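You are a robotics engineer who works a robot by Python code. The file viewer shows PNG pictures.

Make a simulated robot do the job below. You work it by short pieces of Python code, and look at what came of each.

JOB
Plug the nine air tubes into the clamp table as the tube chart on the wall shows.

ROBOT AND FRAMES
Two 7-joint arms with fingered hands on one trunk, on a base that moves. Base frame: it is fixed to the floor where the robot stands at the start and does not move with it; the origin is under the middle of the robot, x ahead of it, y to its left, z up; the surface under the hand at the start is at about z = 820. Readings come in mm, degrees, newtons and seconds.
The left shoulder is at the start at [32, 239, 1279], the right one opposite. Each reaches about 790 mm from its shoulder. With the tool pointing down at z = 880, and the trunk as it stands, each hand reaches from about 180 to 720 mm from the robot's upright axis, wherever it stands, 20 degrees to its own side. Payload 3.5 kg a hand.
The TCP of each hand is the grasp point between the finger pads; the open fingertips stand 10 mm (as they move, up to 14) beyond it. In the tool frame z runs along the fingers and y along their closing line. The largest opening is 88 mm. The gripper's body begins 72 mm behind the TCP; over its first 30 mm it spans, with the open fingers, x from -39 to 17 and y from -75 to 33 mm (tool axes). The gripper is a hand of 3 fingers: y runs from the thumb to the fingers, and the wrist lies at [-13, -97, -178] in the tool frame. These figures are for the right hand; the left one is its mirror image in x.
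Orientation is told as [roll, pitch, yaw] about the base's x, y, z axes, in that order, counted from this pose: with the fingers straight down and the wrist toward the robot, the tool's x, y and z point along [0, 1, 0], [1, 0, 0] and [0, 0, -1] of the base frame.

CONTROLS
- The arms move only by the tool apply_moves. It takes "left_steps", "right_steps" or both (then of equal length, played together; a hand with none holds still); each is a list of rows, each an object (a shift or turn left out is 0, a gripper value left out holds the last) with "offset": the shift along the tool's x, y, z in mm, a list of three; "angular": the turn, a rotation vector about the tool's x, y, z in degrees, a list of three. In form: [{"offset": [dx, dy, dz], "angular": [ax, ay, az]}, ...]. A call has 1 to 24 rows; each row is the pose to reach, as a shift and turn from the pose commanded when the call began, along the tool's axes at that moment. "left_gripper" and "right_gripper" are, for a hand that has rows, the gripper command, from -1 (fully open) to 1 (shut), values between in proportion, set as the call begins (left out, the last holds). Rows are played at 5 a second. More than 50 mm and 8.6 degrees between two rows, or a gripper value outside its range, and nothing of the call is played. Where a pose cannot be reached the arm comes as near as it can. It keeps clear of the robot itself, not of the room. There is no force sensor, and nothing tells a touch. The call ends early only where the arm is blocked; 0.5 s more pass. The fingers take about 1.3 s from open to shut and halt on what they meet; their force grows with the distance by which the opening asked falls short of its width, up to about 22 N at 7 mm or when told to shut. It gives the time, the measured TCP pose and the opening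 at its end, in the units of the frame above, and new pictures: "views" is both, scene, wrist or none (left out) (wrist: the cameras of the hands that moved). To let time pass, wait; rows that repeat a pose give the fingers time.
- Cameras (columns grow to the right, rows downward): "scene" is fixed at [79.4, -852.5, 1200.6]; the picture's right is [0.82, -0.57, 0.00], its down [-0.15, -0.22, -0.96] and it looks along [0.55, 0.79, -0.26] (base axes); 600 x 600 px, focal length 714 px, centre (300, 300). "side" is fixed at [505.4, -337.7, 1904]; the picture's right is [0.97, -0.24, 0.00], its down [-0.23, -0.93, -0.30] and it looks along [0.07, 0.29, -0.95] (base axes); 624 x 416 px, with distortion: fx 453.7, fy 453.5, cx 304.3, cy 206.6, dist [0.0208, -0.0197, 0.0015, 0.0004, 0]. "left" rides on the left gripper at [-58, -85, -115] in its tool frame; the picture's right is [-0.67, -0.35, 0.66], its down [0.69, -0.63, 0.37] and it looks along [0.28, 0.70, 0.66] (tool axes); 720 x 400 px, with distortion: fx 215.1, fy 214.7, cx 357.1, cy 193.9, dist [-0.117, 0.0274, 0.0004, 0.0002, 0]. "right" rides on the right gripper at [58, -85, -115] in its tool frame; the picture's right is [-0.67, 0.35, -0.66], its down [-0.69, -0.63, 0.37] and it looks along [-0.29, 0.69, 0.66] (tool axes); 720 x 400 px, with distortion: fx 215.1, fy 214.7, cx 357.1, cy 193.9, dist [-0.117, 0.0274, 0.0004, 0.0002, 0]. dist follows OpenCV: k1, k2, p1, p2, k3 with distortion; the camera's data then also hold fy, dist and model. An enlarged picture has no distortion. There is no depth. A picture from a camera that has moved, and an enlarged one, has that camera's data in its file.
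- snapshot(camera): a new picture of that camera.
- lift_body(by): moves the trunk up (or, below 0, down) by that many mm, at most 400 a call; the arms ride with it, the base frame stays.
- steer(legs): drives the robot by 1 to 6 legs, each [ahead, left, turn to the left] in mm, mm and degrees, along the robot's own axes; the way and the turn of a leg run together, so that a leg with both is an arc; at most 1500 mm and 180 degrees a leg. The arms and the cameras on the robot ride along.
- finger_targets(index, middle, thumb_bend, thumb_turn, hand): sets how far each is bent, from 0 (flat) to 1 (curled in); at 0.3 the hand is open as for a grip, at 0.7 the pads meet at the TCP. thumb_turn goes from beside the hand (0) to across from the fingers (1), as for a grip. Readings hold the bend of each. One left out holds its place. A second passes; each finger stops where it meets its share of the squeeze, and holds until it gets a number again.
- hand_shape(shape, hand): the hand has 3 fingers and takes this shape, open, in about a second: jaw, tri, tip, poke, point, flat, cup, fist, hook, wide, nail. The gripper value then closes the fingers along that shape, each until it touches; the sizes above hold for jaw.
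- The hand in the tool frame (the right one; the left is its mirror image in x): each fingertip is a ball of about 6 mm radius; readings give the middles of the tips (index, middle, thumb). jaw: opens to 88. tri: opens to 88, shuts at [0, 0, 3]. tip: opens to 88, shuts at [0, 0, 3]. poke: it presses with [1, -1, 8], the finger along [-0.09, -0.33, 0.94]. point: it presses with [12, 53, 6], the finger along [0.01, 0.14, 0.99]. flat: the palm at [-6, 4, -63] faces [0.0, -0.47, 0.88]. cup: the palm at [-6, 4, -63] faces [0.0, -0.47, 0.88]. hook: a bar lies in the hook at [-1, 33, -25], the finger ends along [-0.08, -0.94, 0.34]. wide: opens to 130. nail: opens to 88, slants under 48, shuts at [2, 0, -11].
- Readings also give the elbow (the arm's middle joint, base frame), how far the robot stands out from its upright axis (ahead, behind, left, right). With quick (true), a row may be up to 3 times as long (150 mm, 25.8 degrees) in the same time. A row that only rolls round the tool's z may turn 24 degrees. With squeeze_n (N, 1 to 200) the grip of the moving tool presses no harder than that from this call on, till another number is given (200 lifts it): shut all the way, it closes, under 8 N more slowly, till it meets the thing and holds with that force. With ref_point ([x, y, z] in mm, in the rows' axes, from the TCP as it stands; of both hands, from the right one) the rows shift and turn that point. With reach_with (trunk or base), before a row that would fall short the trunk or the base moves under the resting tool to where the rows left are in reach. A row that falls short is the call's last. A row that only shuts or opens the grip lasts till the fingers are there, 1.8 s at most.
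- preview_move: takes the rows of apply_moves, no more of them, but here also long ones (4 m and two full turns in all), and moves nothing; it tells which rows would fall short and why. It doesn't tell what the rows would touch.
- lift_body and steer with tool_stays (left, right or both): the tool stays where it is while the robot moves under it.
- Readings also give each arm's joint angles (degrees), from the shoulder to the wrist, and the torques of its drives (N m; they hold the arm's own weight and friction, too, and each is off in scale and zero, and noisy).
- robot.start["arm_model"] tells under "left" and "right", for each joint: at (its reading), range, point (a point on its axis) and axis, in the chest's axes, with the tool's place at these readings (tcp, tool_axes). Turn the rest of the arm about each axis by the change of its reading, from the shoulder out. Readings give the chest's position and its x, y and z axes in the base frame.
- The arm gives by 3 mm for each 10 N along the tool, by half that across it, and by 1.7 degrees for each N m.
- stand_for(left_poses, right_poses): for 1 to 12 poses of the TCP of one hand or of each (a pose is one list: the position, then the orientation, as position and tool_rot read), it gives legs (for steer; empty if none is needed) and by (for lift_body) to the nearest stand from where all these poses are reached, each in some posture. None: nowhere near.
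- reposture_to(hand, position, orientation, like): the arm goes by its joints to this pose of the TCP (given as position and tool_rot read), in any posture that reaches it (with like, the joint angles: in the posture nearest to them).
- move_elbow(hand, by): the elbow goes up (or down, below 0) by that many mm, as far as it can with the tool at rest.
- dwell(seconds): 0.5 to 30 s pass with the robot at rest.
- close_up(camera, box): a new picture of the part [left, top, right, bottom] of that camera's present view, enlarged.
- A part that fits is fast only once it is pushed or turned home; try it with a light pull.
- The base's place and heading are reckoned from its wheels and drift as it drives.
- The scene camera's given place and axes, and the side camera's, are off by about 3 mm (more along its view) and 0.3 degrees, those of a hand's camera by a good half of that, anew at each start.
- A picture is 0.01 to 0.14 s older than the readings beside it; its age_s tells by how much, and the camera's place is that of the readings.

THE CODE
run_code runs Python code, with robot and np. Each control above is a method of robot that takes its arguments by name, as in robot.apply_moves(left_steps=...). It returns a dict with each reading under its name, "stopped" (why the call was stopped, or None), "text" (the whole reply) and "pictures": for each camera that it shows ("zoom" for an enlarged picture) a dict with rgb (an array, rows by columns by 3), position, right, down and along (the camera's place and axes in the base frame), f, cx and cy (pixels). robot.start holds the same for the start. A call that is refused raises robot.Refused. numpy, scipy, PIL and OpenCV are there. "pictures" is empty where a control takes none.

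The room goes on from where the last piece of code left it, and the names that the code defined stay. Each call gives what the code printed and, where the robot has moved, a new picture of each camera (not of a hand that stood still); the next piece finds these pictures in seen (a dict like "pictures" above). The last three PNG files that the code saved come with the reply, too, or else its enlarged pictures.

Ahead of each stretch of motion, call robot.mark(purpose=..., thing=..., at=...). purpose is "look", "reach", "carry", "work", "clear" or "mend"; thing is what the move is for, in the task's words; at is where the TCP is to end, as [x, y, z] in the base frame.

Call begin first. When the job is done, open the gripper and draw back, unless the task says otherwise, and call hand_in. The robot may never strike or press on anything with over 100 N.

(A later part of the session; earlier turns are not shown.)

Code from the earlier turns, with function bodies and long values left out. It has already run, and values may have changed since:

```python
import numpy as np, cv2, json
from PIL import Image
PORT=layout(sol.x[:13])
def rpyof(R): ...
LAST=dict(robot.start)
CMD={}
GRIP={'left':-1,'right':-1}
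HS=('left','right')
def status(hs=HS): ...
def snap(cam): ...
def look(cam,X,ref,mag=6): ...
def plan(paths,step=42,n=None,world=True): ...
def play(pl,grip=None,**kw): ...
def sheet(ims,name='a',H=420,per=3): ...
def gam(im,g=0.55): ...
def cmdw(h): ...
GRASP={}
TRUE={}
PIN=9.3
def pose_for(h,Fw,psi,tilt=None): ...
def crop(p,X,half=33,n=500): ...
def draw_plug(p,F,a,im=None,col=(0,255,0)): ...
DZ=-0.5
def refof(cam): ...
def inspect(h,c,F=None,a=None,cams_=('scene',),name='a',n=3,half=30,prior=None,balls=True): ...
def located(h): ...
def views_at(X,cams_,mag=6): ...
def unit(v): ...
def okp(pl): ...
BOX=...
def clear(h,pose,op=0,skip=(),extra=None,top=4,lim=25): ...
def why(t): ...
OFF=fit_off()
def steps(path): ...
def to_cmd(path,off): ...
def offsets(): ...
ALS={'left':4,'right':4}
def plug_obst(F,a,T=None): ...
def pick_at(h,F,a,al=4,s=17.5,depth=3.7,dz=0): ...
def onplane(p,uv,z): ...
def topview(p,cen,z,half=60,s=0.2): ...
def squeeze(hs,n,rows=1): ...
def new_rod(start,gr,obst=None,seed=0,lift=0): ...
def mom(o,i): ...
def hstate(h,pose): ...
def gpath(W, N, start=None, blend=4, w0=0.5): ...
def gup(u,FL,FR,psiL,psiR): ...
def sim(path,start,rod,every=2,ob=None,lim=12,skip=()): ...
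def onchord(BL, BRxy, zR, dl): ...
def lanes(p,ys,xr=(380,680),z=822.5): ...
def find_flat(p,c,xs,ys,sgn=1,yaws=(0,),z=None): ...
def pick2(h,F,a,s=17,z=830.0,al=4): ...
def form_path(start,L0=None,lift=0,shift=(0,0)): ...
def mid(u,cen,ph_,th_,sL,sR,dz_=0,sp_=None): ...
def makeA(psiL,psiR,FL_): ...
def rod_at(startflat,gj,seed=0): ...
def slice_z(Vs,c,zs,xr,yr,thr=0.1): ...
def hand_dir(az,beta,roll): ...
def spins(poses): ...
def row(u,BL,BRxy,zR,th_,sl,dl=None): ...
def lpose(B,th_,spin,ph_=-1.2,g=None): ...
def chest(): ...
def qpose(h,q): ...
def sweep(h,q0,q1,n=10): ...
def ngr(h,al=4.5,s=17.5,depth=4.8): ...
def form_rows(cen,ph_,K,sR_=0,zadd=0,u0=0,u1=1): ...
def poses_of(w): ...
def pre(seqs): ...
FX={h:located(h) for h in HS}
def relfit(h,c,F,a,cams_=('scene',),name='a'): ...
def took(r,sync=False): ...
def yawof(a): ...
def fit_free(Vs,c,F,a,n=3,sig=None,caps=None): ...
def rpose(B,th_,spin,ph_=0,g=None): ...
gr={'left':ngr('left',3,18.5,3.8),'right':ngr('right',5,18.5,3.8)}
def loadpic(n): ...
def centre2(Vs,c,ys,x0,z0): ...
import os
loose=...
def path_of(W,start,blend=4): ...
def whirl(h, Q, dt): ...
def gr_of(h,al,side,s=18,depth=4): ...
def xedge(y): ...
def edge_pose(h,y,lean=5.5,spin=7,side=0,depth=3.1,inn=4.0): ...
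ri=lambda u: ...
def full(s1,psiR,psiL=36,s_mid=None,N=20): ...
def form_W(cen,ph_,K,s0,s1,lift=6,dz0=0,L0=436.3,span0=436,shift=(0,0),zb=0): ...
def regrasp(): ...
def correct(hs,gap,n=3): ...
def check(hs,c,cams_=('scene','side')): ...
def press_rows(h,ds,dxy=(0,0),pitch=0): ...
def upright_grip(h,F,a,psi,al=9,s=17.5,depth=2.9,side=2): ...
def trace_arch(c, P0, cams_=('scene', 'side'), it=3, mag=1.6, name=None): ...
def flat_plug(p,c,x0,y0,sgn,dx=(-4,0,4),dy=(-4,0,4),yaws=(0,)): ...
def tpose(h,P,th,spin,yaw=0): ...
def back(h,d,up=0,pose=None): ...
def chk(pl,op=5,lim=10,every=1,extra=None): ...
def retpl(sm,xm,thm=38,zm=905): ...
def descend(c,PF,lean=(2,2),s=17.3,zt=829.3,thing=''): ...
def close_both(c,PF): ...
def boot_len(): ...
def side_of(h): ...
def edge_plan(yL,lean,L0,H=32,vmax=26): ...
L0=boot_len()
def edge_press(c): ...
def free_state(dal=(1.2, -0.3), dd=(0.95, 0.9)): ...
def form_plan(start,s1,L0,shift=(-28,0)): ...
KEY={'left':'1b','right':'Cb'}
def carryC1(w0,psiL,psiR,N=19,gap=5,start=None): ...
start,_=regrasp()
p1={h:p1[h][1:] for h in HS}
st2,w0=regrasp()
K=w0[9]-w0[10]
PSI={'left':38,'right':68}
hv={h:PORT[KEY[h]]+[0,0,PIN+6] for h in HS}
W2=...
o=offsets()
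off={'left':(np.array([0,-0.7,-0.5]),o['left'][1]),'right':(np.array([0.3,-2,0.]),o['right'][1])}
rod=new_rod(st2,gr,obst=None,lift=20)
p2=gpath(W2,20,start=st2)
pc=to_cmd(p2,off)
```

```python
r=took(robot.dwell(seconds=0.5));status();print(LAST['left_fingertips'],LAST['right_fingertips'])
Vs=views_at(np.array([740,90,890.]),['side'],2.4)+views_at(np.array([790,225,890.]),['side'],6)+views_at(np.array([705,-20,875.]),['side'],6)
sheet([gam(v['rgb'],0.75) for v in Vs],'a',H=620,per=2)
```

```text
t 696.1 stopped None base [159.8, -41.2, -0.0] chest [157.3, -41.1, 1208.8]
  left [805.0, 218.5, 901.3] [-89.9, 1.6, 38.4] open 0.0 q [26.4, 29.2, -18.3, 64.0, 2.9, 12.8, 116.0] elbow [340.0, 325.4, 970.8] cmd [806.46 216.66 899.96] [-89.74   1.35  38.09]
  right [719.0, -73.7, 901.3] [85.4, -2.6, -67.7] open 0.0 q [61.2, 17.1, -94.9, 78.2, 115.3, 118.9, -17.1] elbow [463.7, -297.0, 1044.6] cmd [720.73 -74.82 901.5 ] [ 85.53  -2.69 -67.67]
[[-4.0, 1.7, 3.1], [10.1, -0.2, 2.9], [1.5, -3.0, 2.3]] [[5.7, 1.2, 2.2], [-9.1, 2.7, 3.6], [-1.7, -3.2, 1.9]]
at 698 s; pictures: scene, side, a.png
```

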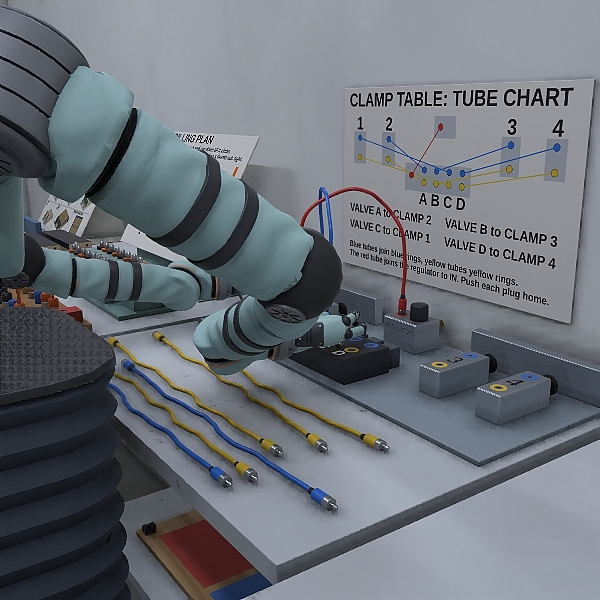

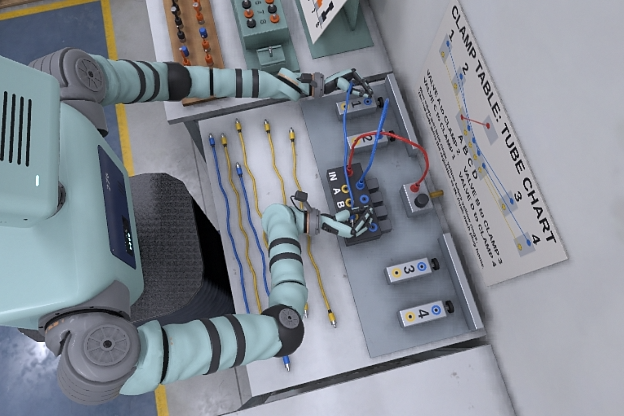

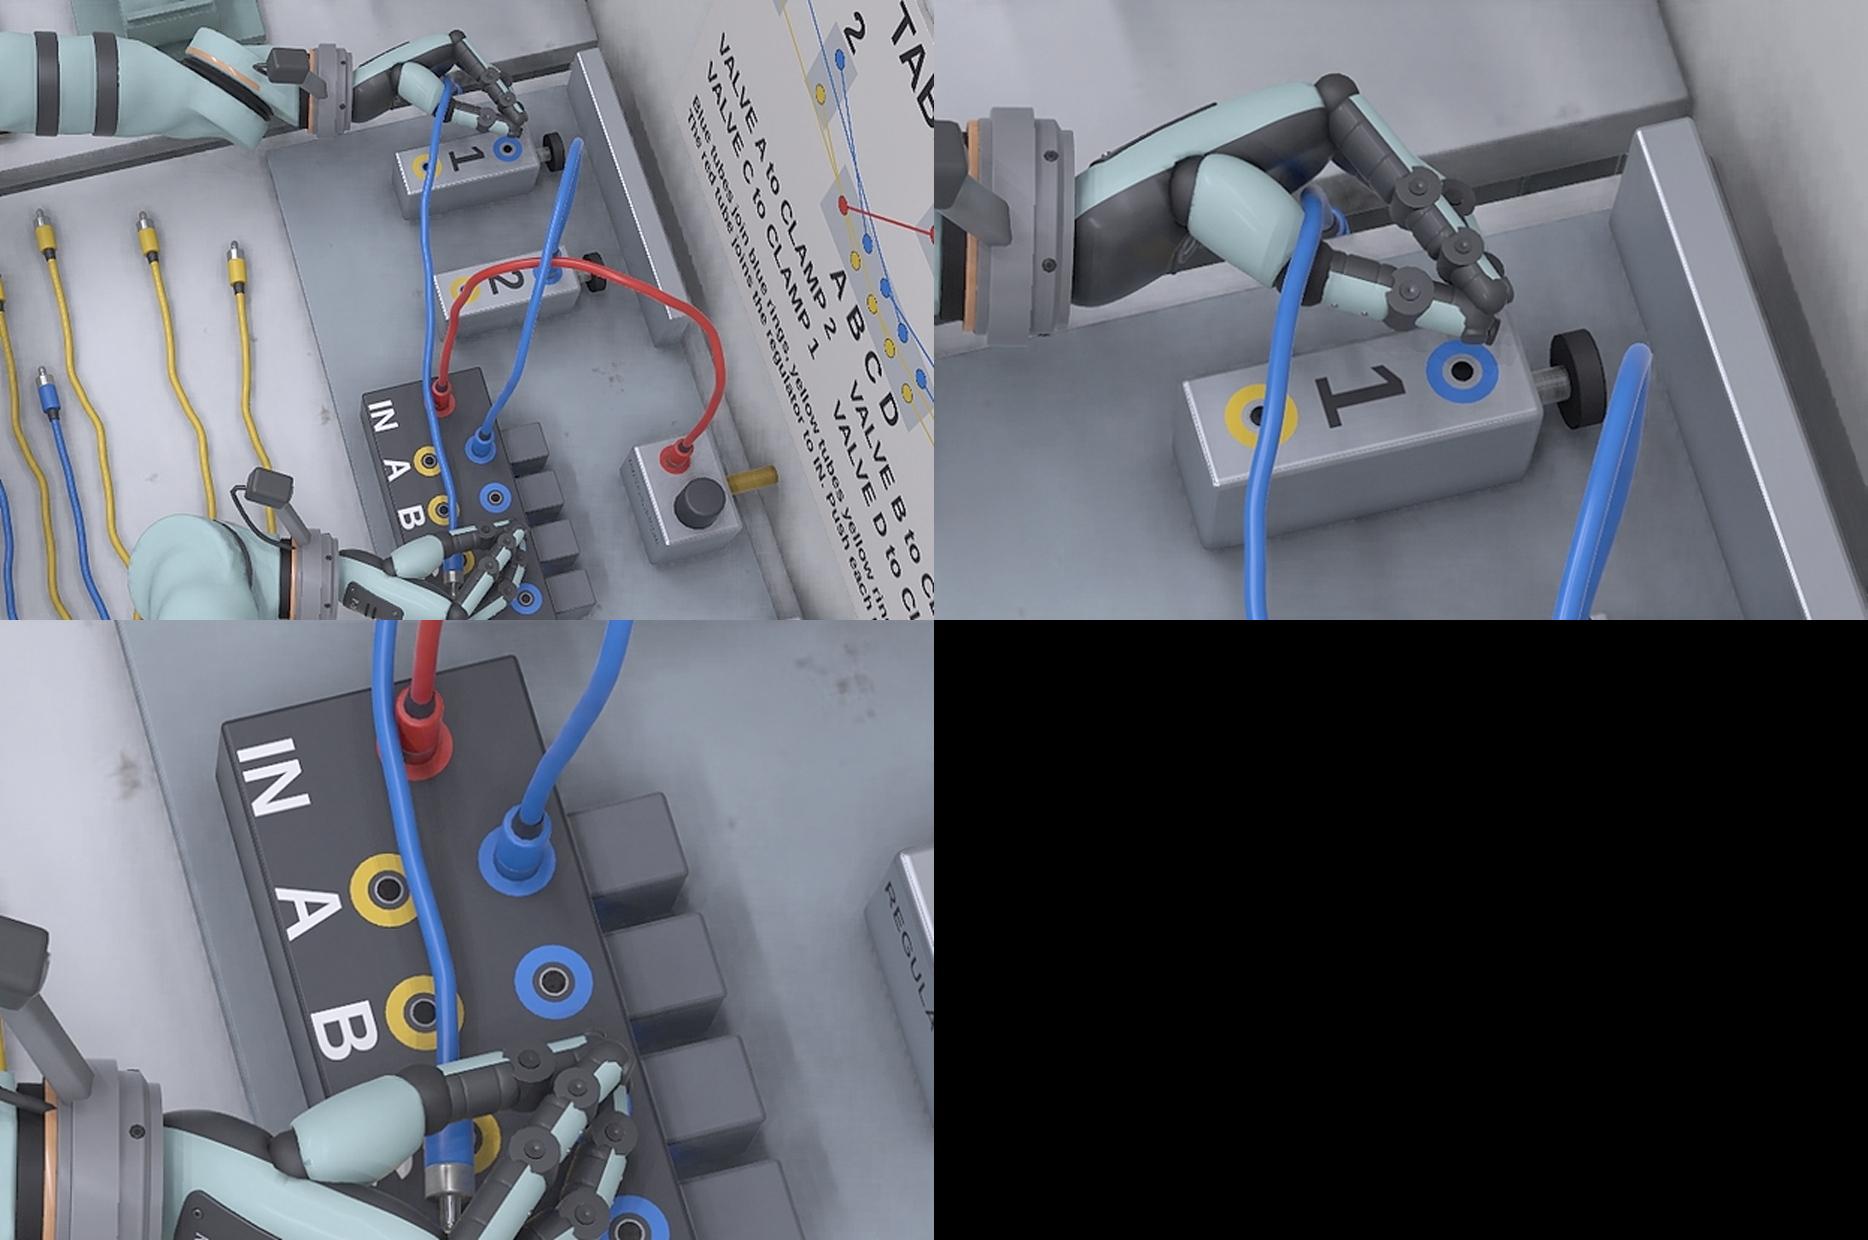

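```python
fs=sorted([f for f in os.listdir('pics') if f.endswith('.png')],key=lambda f:int(f.split('_')[0]))[-45:]
print(fs)
sel=[f for f in fs if 'zoom' not in f];ims=[]
for f in fs[-42:-6]:
    im=gam(np.array(Image.open('pics/'+f).convert('RGB')),0.75);im=cv2.resize(im,(324,180));cv2.putText(im,f[:-4],(5,20),0,0.6,(255,255,0),2);ims.append(im)
sheet(ims,'a',H=180,per=6)
```

```text
['4670_scene.png', '4670_side.png', '4670_left.png', '4672_right.png', '4672_side.png', '4672_scene.png', '4672_left.png', '4675_left.png', '4676_zoom.png', '4677_zoom.png', '4678_zoom.png', '4679_zoom.png', '4680_left.png', '4681_zoom.png', '4682_zoom.png', '4683_zoom.png', '4684_right.png', '4685_zoom.png', '4686_zoom.png', '4687_zoom.png', '4688_zoom.png', '4689_zoom.png', '4690_zoom.png', '4691_zoom.png', '4692_zoom.png', '4693_zoom.png', '4694_zoom.png', '4695_zoom.png', '4696_zoom.png', '4697_zoom.png', '4698_right.png', '4699_zoom.png', '4700_zoom.png', '4701_zoom.png', '4702_left.png', '4702_scene.png', '4702_side.png', '4702_right.png', '4704_zoom.png', '4705_zoom.png', '4706_zoom.png', '4707_left.png', '4707_scene.png', '4707_right.png', '4707_side.png']
at 698 s; pictures: a.png
```

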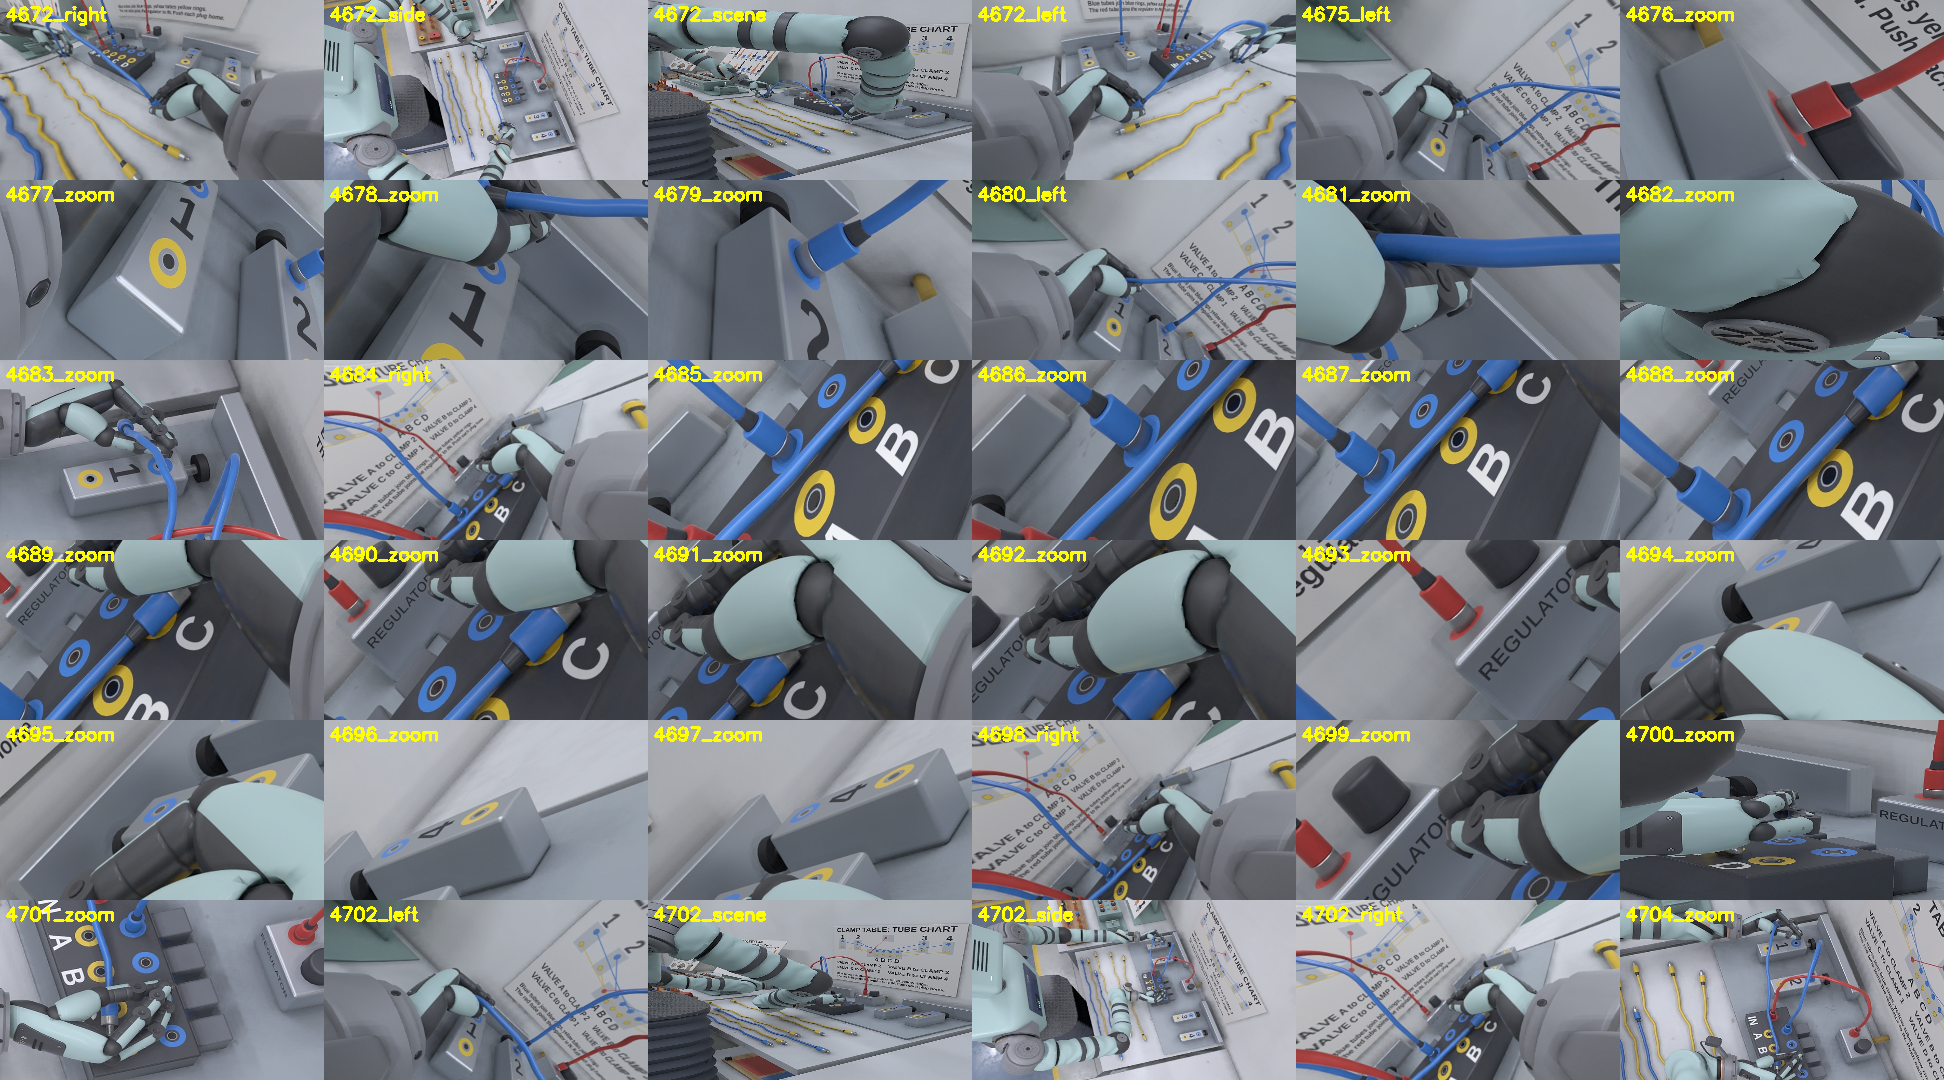

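```python
for h in HS: GRASP[h]=gr_of(h,4,2,17.7,2.8);gr[h]=GRASP[h]
t_=LAST['time_s'];FX['right']=located('right');X=np.array([683,-70,875.]);Vs=views_at(X,['right','side'],5)
FR,aR,sc,inf=fit_free(Vs,'b',np.array([677,-88,874.]),unit([0.25,0.96,0.03]),n=10);print(FR,aR,sc)
sheet([draw_plug(crop(v,FR+15*aR,45,500),FR,aR) for v in Vs],'a',H=500)
```

```text
[680.09 -90.46 874.02] [ 0.26  0.97 -0.01] 52.52287911761081
at 710 s; pictures: a.png
```

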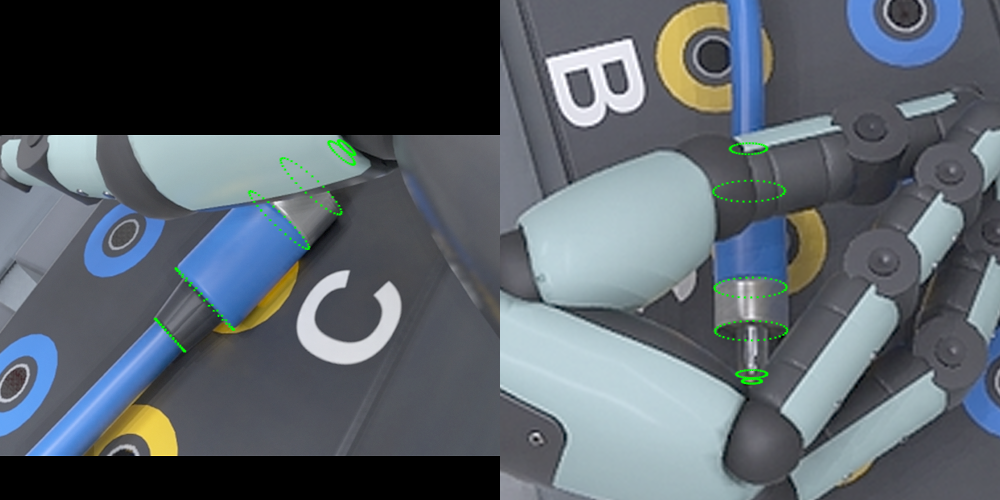

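```python
Hr=pick2('right',FR,unit(aR*[1,1,0]),s=17.3,z=899,al=2)
def rpath(sm,ym,xm):
    return plan({'right':[back('right',12,16),back('right',30,38),tpose('right',[xm,ym+20,955],62,sm/2+12),tpose('right',[xm,ym,950],38,sm),tpose('right',[(xm+684)/2,(ym-74)/2,928],13,sm*0.45,-8),Hr]},step=42)
for sm,ym,xm in ((-20,-120,670),(-28,-120,670),(-35,-120,670),(-20,-170,660),(-28,-170,660),(-20,-220,640)):
    pl=rpath(sm,ym,xm);print(sm,ym,xm,len(pl['right']),why(okp(pl)[1]))
```

```text
-20 -120 670 23 ok
-28 -120 670 24 ok
-35 -120 670 26 ok
-20 -170 660 23 ok
-28 -170 660 24 ok
-20 -220 640 23 ok
at 714 s; pictures: scene, side
```

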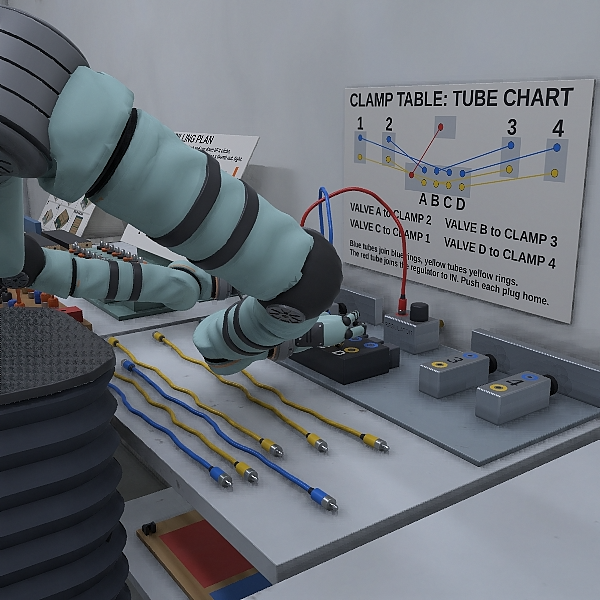

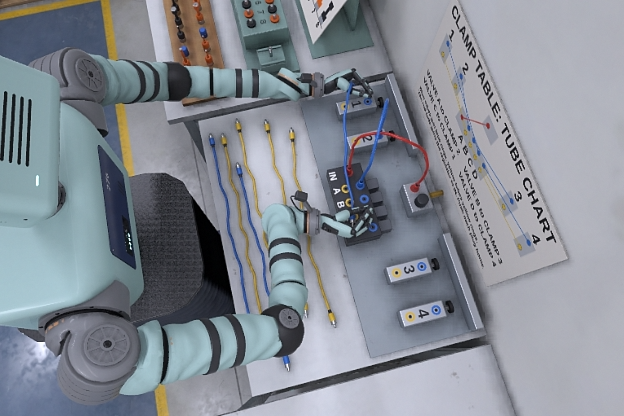

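```python
pl=rpath(-21,-120,670);chk(pl,lim=14,extra={'T':plug_obst(FR,aR)})
robot.mark(purpose='mend',thing='right plug of the second blue tube, lying on the valve block',at=[float(v) for v in Hr[0]+[0,0,-21]])
play(pl,grip={'right':0.57});status(['right'])
FR,aR,d=relfit('right','b',FR,aR,cams_=('scene',),name='a');print(FR,aR)
```

```text
right [(22, (12.7, 'index', 'T'))]
t 720.5 stopped None base [159.8, -41.2, -0.0] chest [157.2, -40.4, 1209.6]
  right [683.8, -71.1, 898.5] [-2.5, -0.2, -15.3] open 18.1 q [110.0, 18.7, -124.9, 89.2, 83.8, -63.8, 140.2] elbow [505.3, -234.6, 1290.9] cmd [684.13 -72.92 899.5 ] [ -2.     0.   -15.05]
  right score 54/64 s17.5 in tool [-0.9 -4.8 25. ] a [ 1.    0.04 -0.04] tcp [685.05 -71.59 898.81]
[674.74 -88.97 873.84] [ 0.3   0.95 -0.  ]
at 721 s; pictures: scene, right, side, a.png
```

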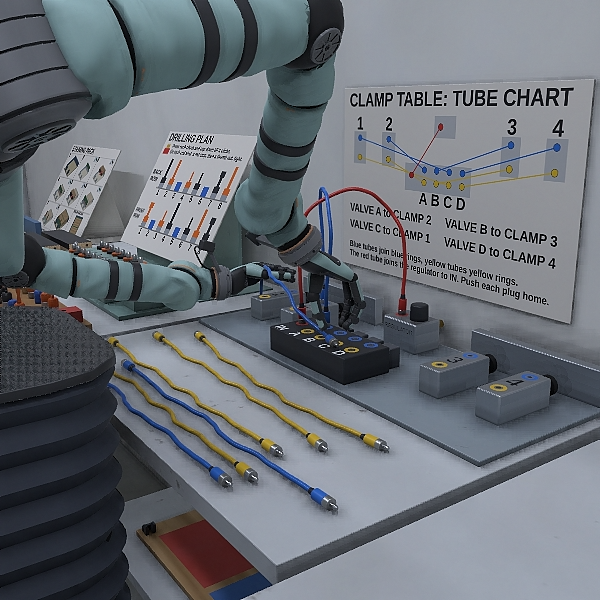

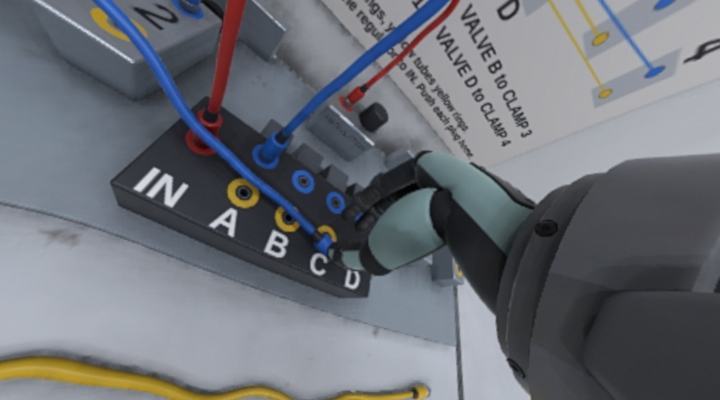

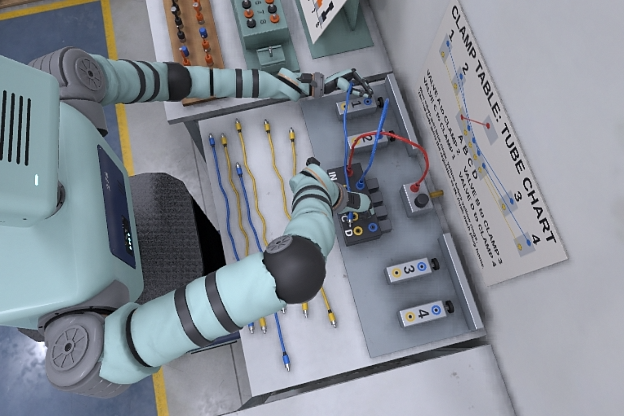

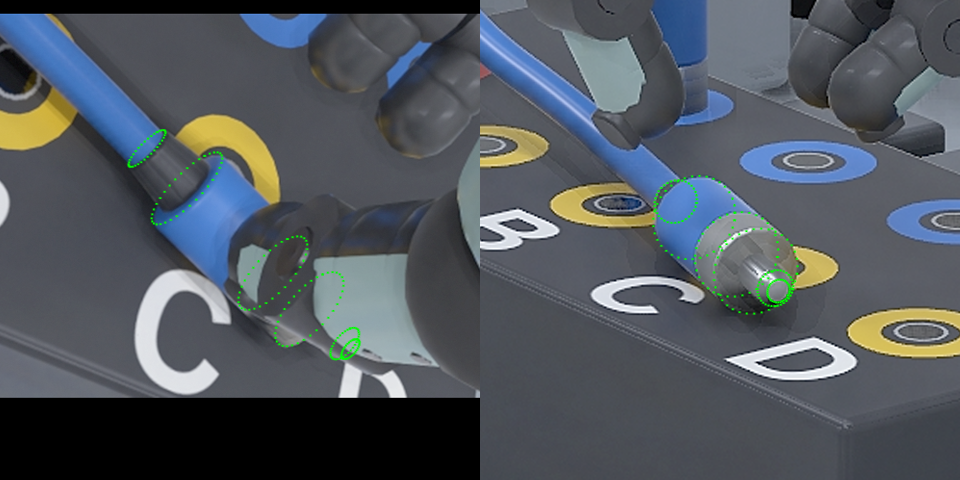

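```python
import inspect as _insp
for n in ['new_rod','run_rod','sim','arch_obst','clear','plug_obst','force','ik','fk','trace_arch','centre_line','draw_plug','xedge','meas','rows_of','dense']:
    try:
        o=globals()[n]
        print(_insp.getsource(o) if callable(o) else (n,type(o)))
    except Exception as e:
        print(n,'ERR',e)
print(BOX)
print(ALS,GRASP,OFF,DZ,GRIP)
status()
```

```text
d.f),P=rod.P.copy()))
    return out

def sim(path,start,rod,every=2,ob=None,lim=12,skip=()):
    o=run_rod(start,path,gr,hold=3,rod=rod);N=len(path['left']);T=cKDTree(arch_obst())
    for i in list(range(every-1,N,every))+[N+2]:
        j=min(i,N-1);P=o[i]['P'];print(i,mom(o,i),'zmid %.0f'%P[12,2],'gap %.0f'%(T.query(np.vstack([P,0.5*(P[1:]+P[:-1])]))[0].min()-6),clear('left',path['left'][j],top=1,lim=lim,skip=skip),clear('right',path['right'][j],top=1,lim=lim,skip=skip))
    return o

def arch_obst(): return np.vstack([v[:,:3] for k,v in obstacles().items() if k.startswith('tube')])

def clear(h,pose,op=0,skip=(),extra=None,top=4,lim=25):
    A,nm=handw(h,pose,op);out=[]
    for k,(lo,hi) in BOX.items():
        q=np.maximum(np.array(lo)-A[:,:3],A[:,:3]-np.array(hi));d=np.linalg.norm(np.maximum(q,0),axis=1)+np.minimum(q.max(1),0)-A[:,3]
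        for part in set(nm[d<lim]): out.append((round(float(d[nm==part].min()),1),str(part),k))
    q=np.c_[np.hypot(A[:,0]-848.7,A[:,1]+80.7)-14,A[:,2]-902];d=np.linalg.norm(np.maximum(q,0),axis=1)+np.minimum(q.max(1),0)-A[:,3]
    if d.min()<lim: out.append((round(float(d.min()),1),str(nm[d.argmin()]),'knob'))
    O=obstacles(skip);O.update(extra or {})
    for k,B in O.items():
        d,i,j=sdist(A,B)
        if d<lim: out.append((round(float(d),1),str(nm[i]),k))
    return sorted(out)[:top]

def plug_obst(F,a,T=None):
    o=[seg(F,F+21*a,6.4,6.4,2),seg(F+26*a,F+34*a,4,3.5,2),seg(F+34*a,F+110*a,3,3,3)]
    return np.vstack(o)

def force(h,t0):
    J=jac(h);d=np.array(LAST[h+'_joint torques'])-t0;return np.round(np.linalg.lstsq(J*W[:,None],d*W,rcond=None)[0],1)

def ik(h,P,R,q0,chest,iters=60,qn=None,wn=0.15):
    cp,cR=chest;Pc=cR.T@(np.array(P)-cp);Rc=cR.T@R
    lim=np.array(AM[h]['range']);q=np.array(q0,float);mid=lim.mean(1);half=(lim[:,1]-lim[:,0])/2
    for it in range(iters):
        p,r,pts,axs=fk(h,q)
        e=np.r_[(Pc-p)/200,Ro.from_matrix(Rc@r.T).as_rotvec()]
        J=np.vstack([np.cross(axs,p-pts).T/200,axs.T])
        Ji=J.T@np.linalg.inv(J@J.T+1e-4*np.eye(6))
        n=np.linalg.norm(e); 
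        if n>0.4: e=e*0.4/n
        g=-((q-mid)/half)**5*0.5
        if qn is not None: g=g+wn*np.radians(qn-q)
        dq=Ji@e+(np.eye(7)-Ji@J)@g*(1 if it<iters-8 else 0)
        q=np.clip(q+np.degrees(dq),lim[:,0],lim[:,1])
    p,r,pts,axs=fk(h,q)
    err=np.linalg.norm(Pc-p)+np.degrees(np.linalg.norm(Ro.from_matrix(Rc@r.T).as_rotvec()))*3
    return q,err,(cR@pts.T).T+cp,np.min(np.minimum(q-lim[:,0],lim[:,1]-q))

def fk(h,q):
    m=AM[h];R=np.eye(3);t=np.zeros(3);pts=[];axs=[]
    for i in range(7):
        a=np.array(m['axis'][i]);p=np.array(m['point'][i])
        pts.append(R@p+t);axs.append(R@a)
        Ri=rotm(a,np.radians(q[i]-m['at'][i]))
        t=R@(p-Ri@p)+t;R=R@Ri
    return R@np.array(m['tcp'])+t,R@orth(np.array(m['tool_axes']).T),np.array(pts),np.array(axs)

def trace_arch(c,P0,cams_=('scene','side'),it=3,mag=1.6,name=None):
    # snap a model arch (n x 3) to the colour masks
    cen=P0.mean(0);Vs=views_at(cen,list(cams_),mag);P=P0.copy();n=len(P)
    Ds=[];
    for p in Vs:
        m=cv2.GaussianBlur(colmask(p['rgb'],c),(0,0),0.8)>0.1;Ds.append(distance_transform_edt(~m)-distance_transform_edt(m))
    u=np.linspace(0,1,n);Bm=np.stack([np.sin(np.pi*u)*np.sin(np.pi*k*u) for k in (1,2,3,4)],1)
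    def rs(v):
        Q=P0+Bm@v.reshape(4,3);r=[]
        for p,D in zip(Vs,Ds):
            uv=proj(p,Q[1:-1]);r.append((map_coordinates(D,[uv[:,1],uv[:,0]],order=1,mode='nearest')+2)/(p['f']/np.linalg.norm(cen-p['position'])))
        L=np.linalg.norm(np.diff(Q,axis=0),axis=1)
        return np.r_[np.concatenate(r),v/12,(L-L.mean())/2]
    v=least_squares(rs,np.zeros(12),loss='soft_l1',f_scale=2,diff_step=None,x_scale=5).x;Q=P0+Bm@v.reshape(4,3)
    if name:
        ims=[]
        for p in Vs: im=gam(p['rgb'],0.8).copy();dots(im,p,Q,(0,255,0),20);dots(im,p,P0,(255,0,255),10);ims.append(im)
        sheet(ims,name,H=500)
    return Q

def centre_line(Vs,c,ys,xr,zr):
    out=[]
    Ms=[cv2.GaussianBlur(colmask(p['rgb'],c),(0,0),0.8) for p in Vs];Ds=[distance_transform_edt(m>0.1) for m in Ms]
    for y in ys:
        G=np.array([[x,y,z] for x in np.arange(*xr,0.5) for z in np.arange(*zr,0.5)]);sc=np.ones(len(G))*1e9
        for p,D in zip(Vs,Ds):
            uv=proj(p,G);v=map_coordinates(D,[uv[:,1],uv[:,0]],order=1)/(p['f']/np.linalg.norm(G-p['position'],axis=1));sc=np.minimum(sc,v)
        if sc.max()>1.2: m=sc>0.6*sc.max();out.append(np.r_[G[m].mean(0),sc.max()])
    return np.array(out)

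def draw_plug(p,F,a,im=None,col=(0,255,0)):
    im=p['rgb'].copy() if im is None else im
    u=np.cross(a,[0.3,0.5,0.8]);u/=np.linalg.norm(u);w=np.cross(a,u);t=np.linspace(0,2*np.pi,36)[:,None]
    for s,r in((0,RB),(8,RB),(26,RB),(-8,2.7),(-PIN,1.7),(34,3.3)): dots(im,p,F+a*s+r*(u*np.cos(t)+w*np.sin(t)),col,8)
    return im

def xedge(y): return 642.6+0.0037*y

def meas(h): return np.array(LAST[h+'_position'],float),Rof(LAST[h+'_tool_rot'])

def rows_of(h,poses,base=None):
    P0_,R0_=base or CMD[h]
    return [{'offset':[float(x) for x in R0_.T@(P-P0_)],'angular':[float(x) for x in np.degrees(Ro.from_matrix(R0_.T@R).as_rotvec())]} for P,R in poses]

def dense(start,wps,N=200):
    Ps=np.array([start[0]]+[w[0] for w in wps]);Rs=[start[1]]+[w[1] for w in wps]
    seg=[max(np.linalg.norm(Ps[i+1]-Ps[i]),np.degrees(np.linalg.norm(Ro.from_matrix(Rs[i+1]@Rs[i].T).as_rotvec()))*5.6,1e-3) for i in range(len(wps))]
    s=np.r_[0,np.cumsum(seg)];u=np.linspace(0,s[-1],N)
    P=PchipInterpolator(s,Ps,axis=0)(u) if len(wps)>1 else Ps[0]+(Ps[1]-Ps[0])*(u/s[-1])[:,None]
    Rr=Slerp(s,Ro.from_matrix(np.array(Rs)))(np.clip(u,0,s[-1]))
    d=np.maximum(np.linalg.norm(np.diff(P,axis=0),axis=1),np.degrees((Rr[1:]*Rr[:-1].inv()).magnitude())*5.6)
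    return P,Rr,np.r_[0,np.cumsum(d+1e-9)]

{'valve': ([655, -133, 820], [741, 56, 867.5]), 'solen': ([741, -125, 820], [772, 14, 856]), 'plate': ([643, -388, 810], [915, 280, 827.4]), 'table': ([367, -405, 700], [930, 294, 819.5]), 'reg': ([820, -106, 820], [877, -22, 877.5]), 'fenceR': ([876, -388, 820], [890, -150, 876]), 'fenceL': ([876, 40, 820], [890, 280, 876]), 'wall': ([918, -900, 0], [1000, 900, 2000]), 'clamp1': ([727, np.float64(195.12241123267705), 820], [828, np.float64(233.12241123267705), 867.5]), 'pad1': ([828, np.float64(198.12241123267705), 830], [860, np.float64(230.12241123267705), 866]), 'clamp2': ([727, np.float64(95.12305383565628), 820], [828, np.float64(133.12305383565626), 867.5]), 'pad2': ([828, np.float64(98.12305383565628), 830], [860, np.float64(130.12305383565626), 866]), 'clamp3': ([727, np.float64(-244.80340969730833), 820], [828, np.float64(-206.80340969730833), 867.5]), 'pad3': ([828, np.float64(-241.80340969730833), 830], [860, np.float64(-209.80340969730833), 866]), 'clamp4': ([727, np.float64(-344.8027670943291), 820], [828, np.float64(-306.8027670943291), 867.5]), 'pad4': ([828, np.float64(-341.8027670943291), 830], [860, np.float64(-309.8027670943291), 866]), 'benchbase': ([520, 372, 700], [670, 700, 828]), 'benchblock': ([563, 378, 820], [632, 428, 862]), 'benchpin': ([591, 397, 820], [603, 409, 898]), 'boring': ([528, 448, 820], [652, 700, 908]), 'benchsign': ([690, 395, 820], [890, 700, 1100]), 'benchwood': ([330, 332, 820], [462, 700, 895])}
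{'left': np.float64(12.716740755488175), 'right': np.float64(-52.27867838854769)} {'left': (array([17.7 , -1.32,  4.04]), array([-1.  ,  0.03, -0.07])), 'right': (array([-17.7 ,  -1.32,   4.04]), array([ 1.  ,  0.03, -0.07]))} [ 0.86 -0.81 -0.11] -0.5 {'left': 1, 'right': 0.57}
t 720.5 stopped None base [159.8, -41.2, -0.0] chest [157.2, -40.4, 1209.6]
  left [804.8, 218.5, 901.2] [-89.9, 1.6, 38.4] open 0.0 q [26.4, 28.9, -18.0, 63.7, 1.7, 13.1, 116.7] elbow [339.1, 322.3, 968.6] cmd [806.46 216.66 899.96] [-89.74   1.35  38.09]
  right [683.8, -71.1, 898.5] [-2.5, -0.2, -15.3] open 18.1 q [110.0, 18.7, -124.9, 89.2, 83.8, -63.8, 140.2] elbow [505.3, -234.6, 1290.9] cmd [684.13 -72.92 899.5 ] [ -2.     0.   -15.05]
at 721 s; pictures: none, as the robot has not moved
```

```python
ps={c:snap(c) for c in ['scene','side','left','right']}
sheet([gam(ps['scene']['rgb'],0.8),gam(ps['side']['rgb'],0.8)],'a',H=700,per=2)
sheet([gam(ps['left']['rgb'],0.8),gam(ps['right']['rgb'],0.8)],'b',H=500,per=2)
v=[look(c,np.array([730,100,880.]),refof(c),2.2)[1] for c in ['scene','side']]
sheet([gam(p['rgb'],0.8) for p in v],'c',H=750,per=2)
took(robot.preview_move(left_steps=[{}])) if False else None
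```

```text
at 721 s; pictures: a.png, b.png, c.png
```

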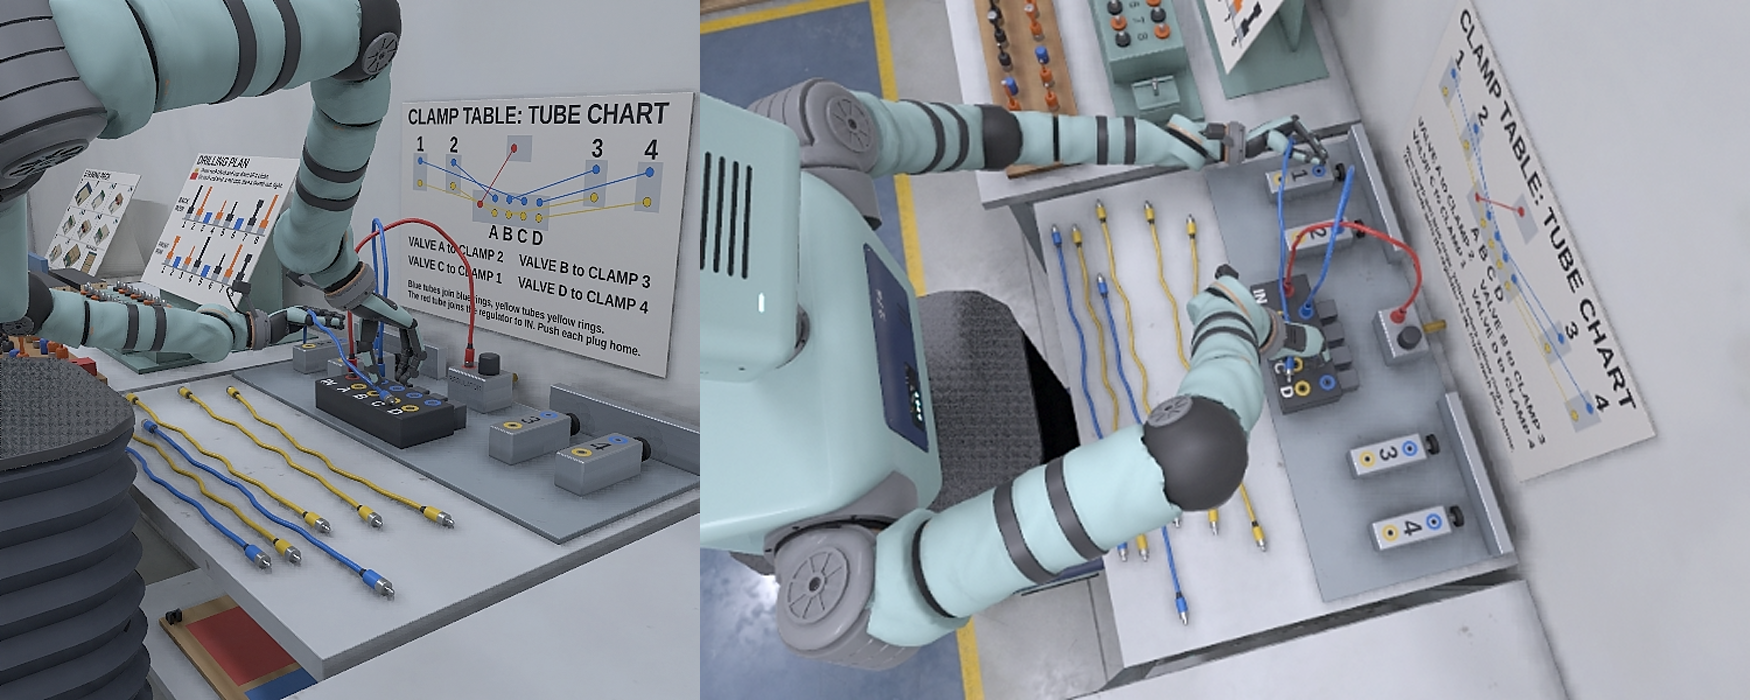

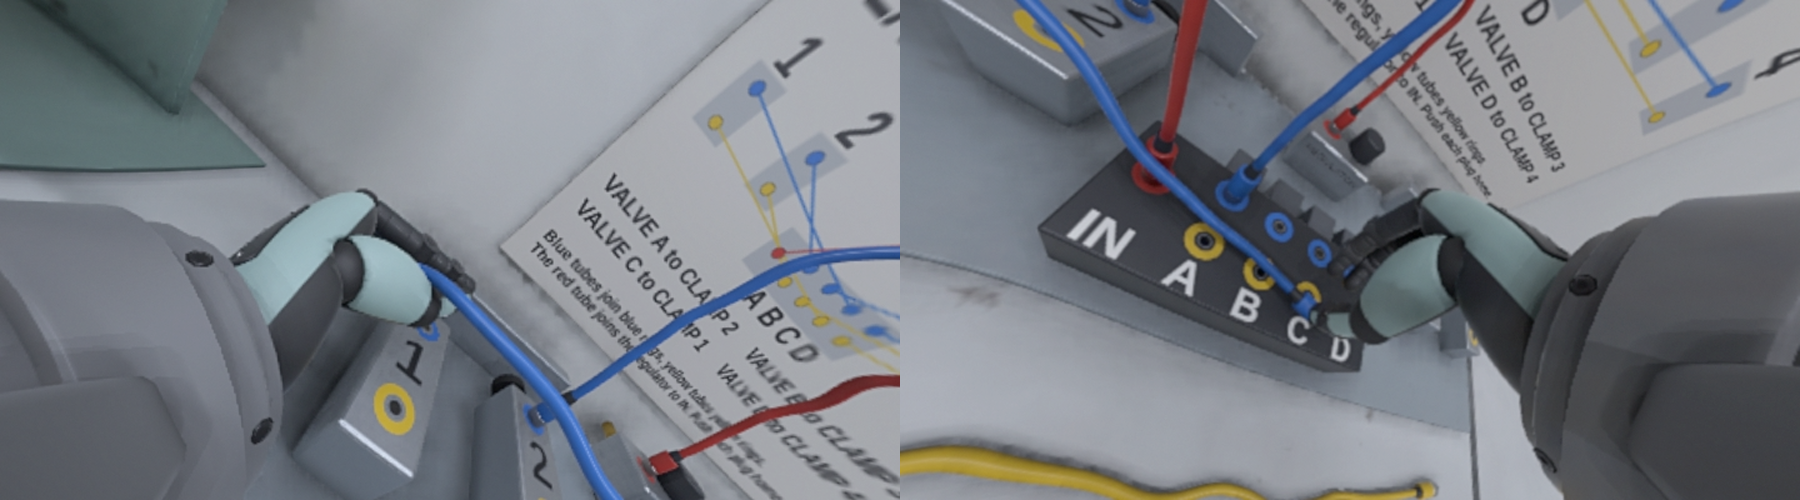

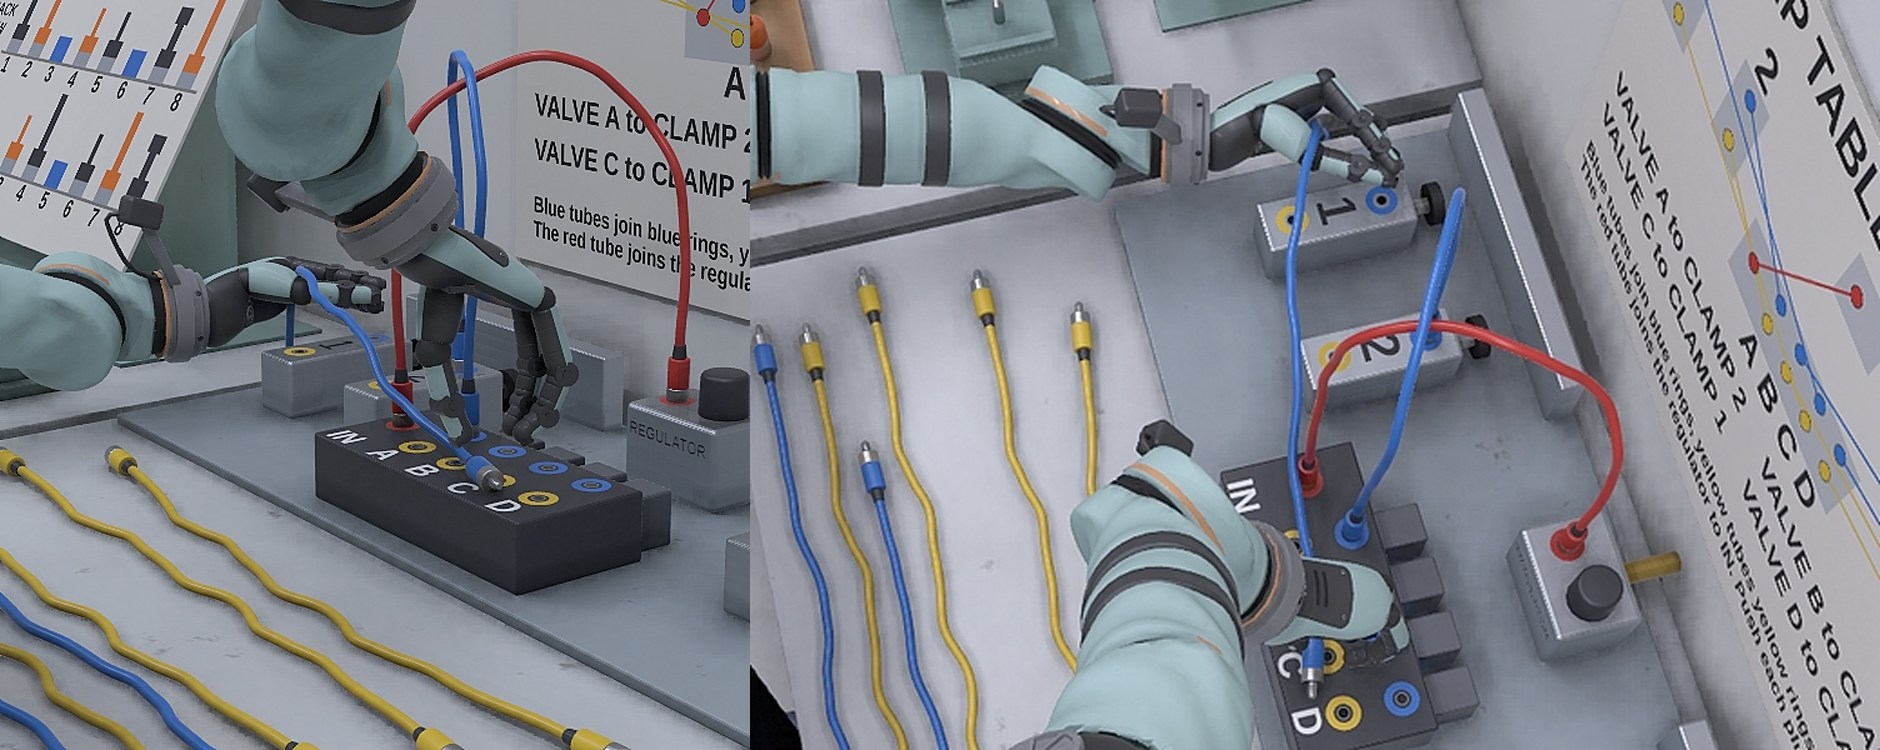

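```python
print(FR,aR)
FR,aR,d=relfit('right','b',FR,aR,cams_=('scene','side'),name='a')
print(FR,aR,d,TRUE['right'][0],rpyof(TRUE['right'][1]),cmdw('right')[0])
print(LAST['right_fingertips'])
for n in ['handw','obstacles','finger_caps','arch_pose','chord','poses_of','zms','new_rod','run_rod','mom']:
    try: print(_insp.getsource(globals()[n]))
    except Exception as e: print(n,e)
```

```text
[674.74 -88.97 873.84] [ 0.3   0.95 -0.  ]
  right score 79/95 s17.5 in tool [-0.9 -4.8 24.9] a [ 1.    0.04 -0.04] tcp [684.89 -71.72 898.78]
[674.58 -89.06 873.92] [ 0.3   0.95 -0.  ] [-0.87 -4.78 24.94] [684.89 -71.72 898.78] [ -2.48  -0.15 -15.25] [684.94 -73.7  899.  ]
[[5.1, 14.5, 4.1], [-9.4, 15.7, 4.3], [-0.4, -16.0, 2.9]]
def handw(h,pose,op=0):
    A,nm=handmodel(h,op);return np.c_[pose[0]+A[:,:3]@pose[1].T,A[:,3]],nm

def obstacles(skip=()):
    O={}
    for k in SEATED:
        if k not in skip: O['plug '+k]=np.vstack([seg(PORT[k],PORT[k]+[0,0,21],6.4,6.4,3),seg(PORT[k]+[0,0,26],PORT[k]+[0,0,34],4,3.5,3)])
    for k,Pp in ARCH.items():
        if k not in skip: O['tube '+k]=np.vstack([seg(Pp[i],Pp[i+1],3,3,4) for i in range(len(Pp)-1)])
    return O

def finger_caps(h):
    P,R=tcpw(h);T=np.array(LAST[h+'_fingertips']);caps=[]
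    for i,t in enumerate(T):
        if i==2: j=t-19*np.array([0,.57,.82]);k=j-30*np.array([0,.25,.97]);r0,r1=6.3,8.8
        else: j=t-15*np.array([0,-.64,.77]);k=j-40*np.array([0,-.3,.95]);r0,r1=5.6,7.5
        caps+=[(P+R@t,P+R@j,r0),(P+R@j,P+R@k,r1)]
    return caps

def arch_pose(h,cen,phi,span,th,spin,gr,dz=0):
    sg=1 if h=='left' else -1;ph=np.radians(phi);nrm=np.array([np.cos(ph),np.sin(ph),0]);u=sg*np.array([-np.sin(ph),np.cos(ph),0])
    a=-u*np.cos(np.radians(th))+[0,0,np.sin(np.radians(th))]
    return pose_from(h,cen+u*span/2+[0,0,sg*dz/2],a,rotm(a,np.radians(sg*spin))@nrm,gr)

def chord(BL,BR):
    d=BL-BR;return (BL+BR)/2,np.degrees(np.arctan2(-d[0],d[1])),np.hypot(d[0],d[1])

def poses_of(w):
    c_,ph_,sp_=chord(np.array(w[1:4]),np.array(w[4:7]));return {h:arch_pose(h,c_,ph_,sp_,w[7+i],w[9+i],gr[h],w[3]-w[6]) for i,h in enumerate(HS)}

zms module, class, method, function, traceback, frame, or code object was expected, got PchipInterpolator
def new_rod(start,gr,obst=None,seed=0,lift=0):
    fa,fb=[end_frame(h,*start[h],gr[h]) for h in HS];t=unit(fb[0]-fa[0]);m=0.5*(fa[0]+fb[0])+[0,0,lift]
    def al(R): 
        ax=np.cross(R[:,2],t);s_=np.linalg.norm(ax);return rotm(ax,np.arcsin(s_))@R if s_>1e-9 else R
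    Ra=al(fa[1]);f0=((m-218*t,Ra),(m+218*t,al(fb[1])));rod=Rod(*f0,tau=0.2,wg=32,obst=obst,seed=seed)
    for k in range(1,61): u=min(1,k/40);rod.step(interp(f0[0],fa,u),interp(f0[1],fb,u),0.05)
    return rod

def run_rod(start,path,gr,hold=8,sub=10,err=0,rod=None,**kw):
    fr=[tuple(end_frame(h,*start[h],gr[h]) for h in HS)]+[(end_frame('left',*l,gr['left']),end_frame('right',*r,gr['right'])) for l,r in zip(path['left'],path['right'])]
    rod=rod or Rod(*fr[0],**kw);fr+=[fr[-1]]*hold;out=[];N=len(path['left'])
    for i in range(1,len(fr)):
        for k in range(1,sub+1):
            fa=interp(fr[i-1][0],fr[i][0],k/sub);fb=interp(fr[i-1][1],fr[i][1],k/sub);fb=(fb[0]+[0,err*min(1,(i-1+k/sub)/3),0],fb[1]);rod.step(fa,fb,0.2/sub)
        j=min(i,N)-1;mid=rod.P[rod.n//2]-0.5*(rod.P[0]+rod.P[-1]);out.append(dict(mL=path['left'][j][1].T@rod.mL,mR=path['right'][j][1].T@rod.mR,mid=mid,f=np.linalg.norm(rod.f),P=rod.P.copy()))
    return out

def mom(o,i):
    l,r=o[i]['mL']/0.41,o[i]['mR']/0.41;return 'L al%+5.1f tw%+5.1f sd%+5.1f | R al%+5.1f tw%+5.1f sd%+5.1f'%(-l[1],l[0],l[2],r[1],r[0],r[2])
at 721 s; pictures: a.png
```

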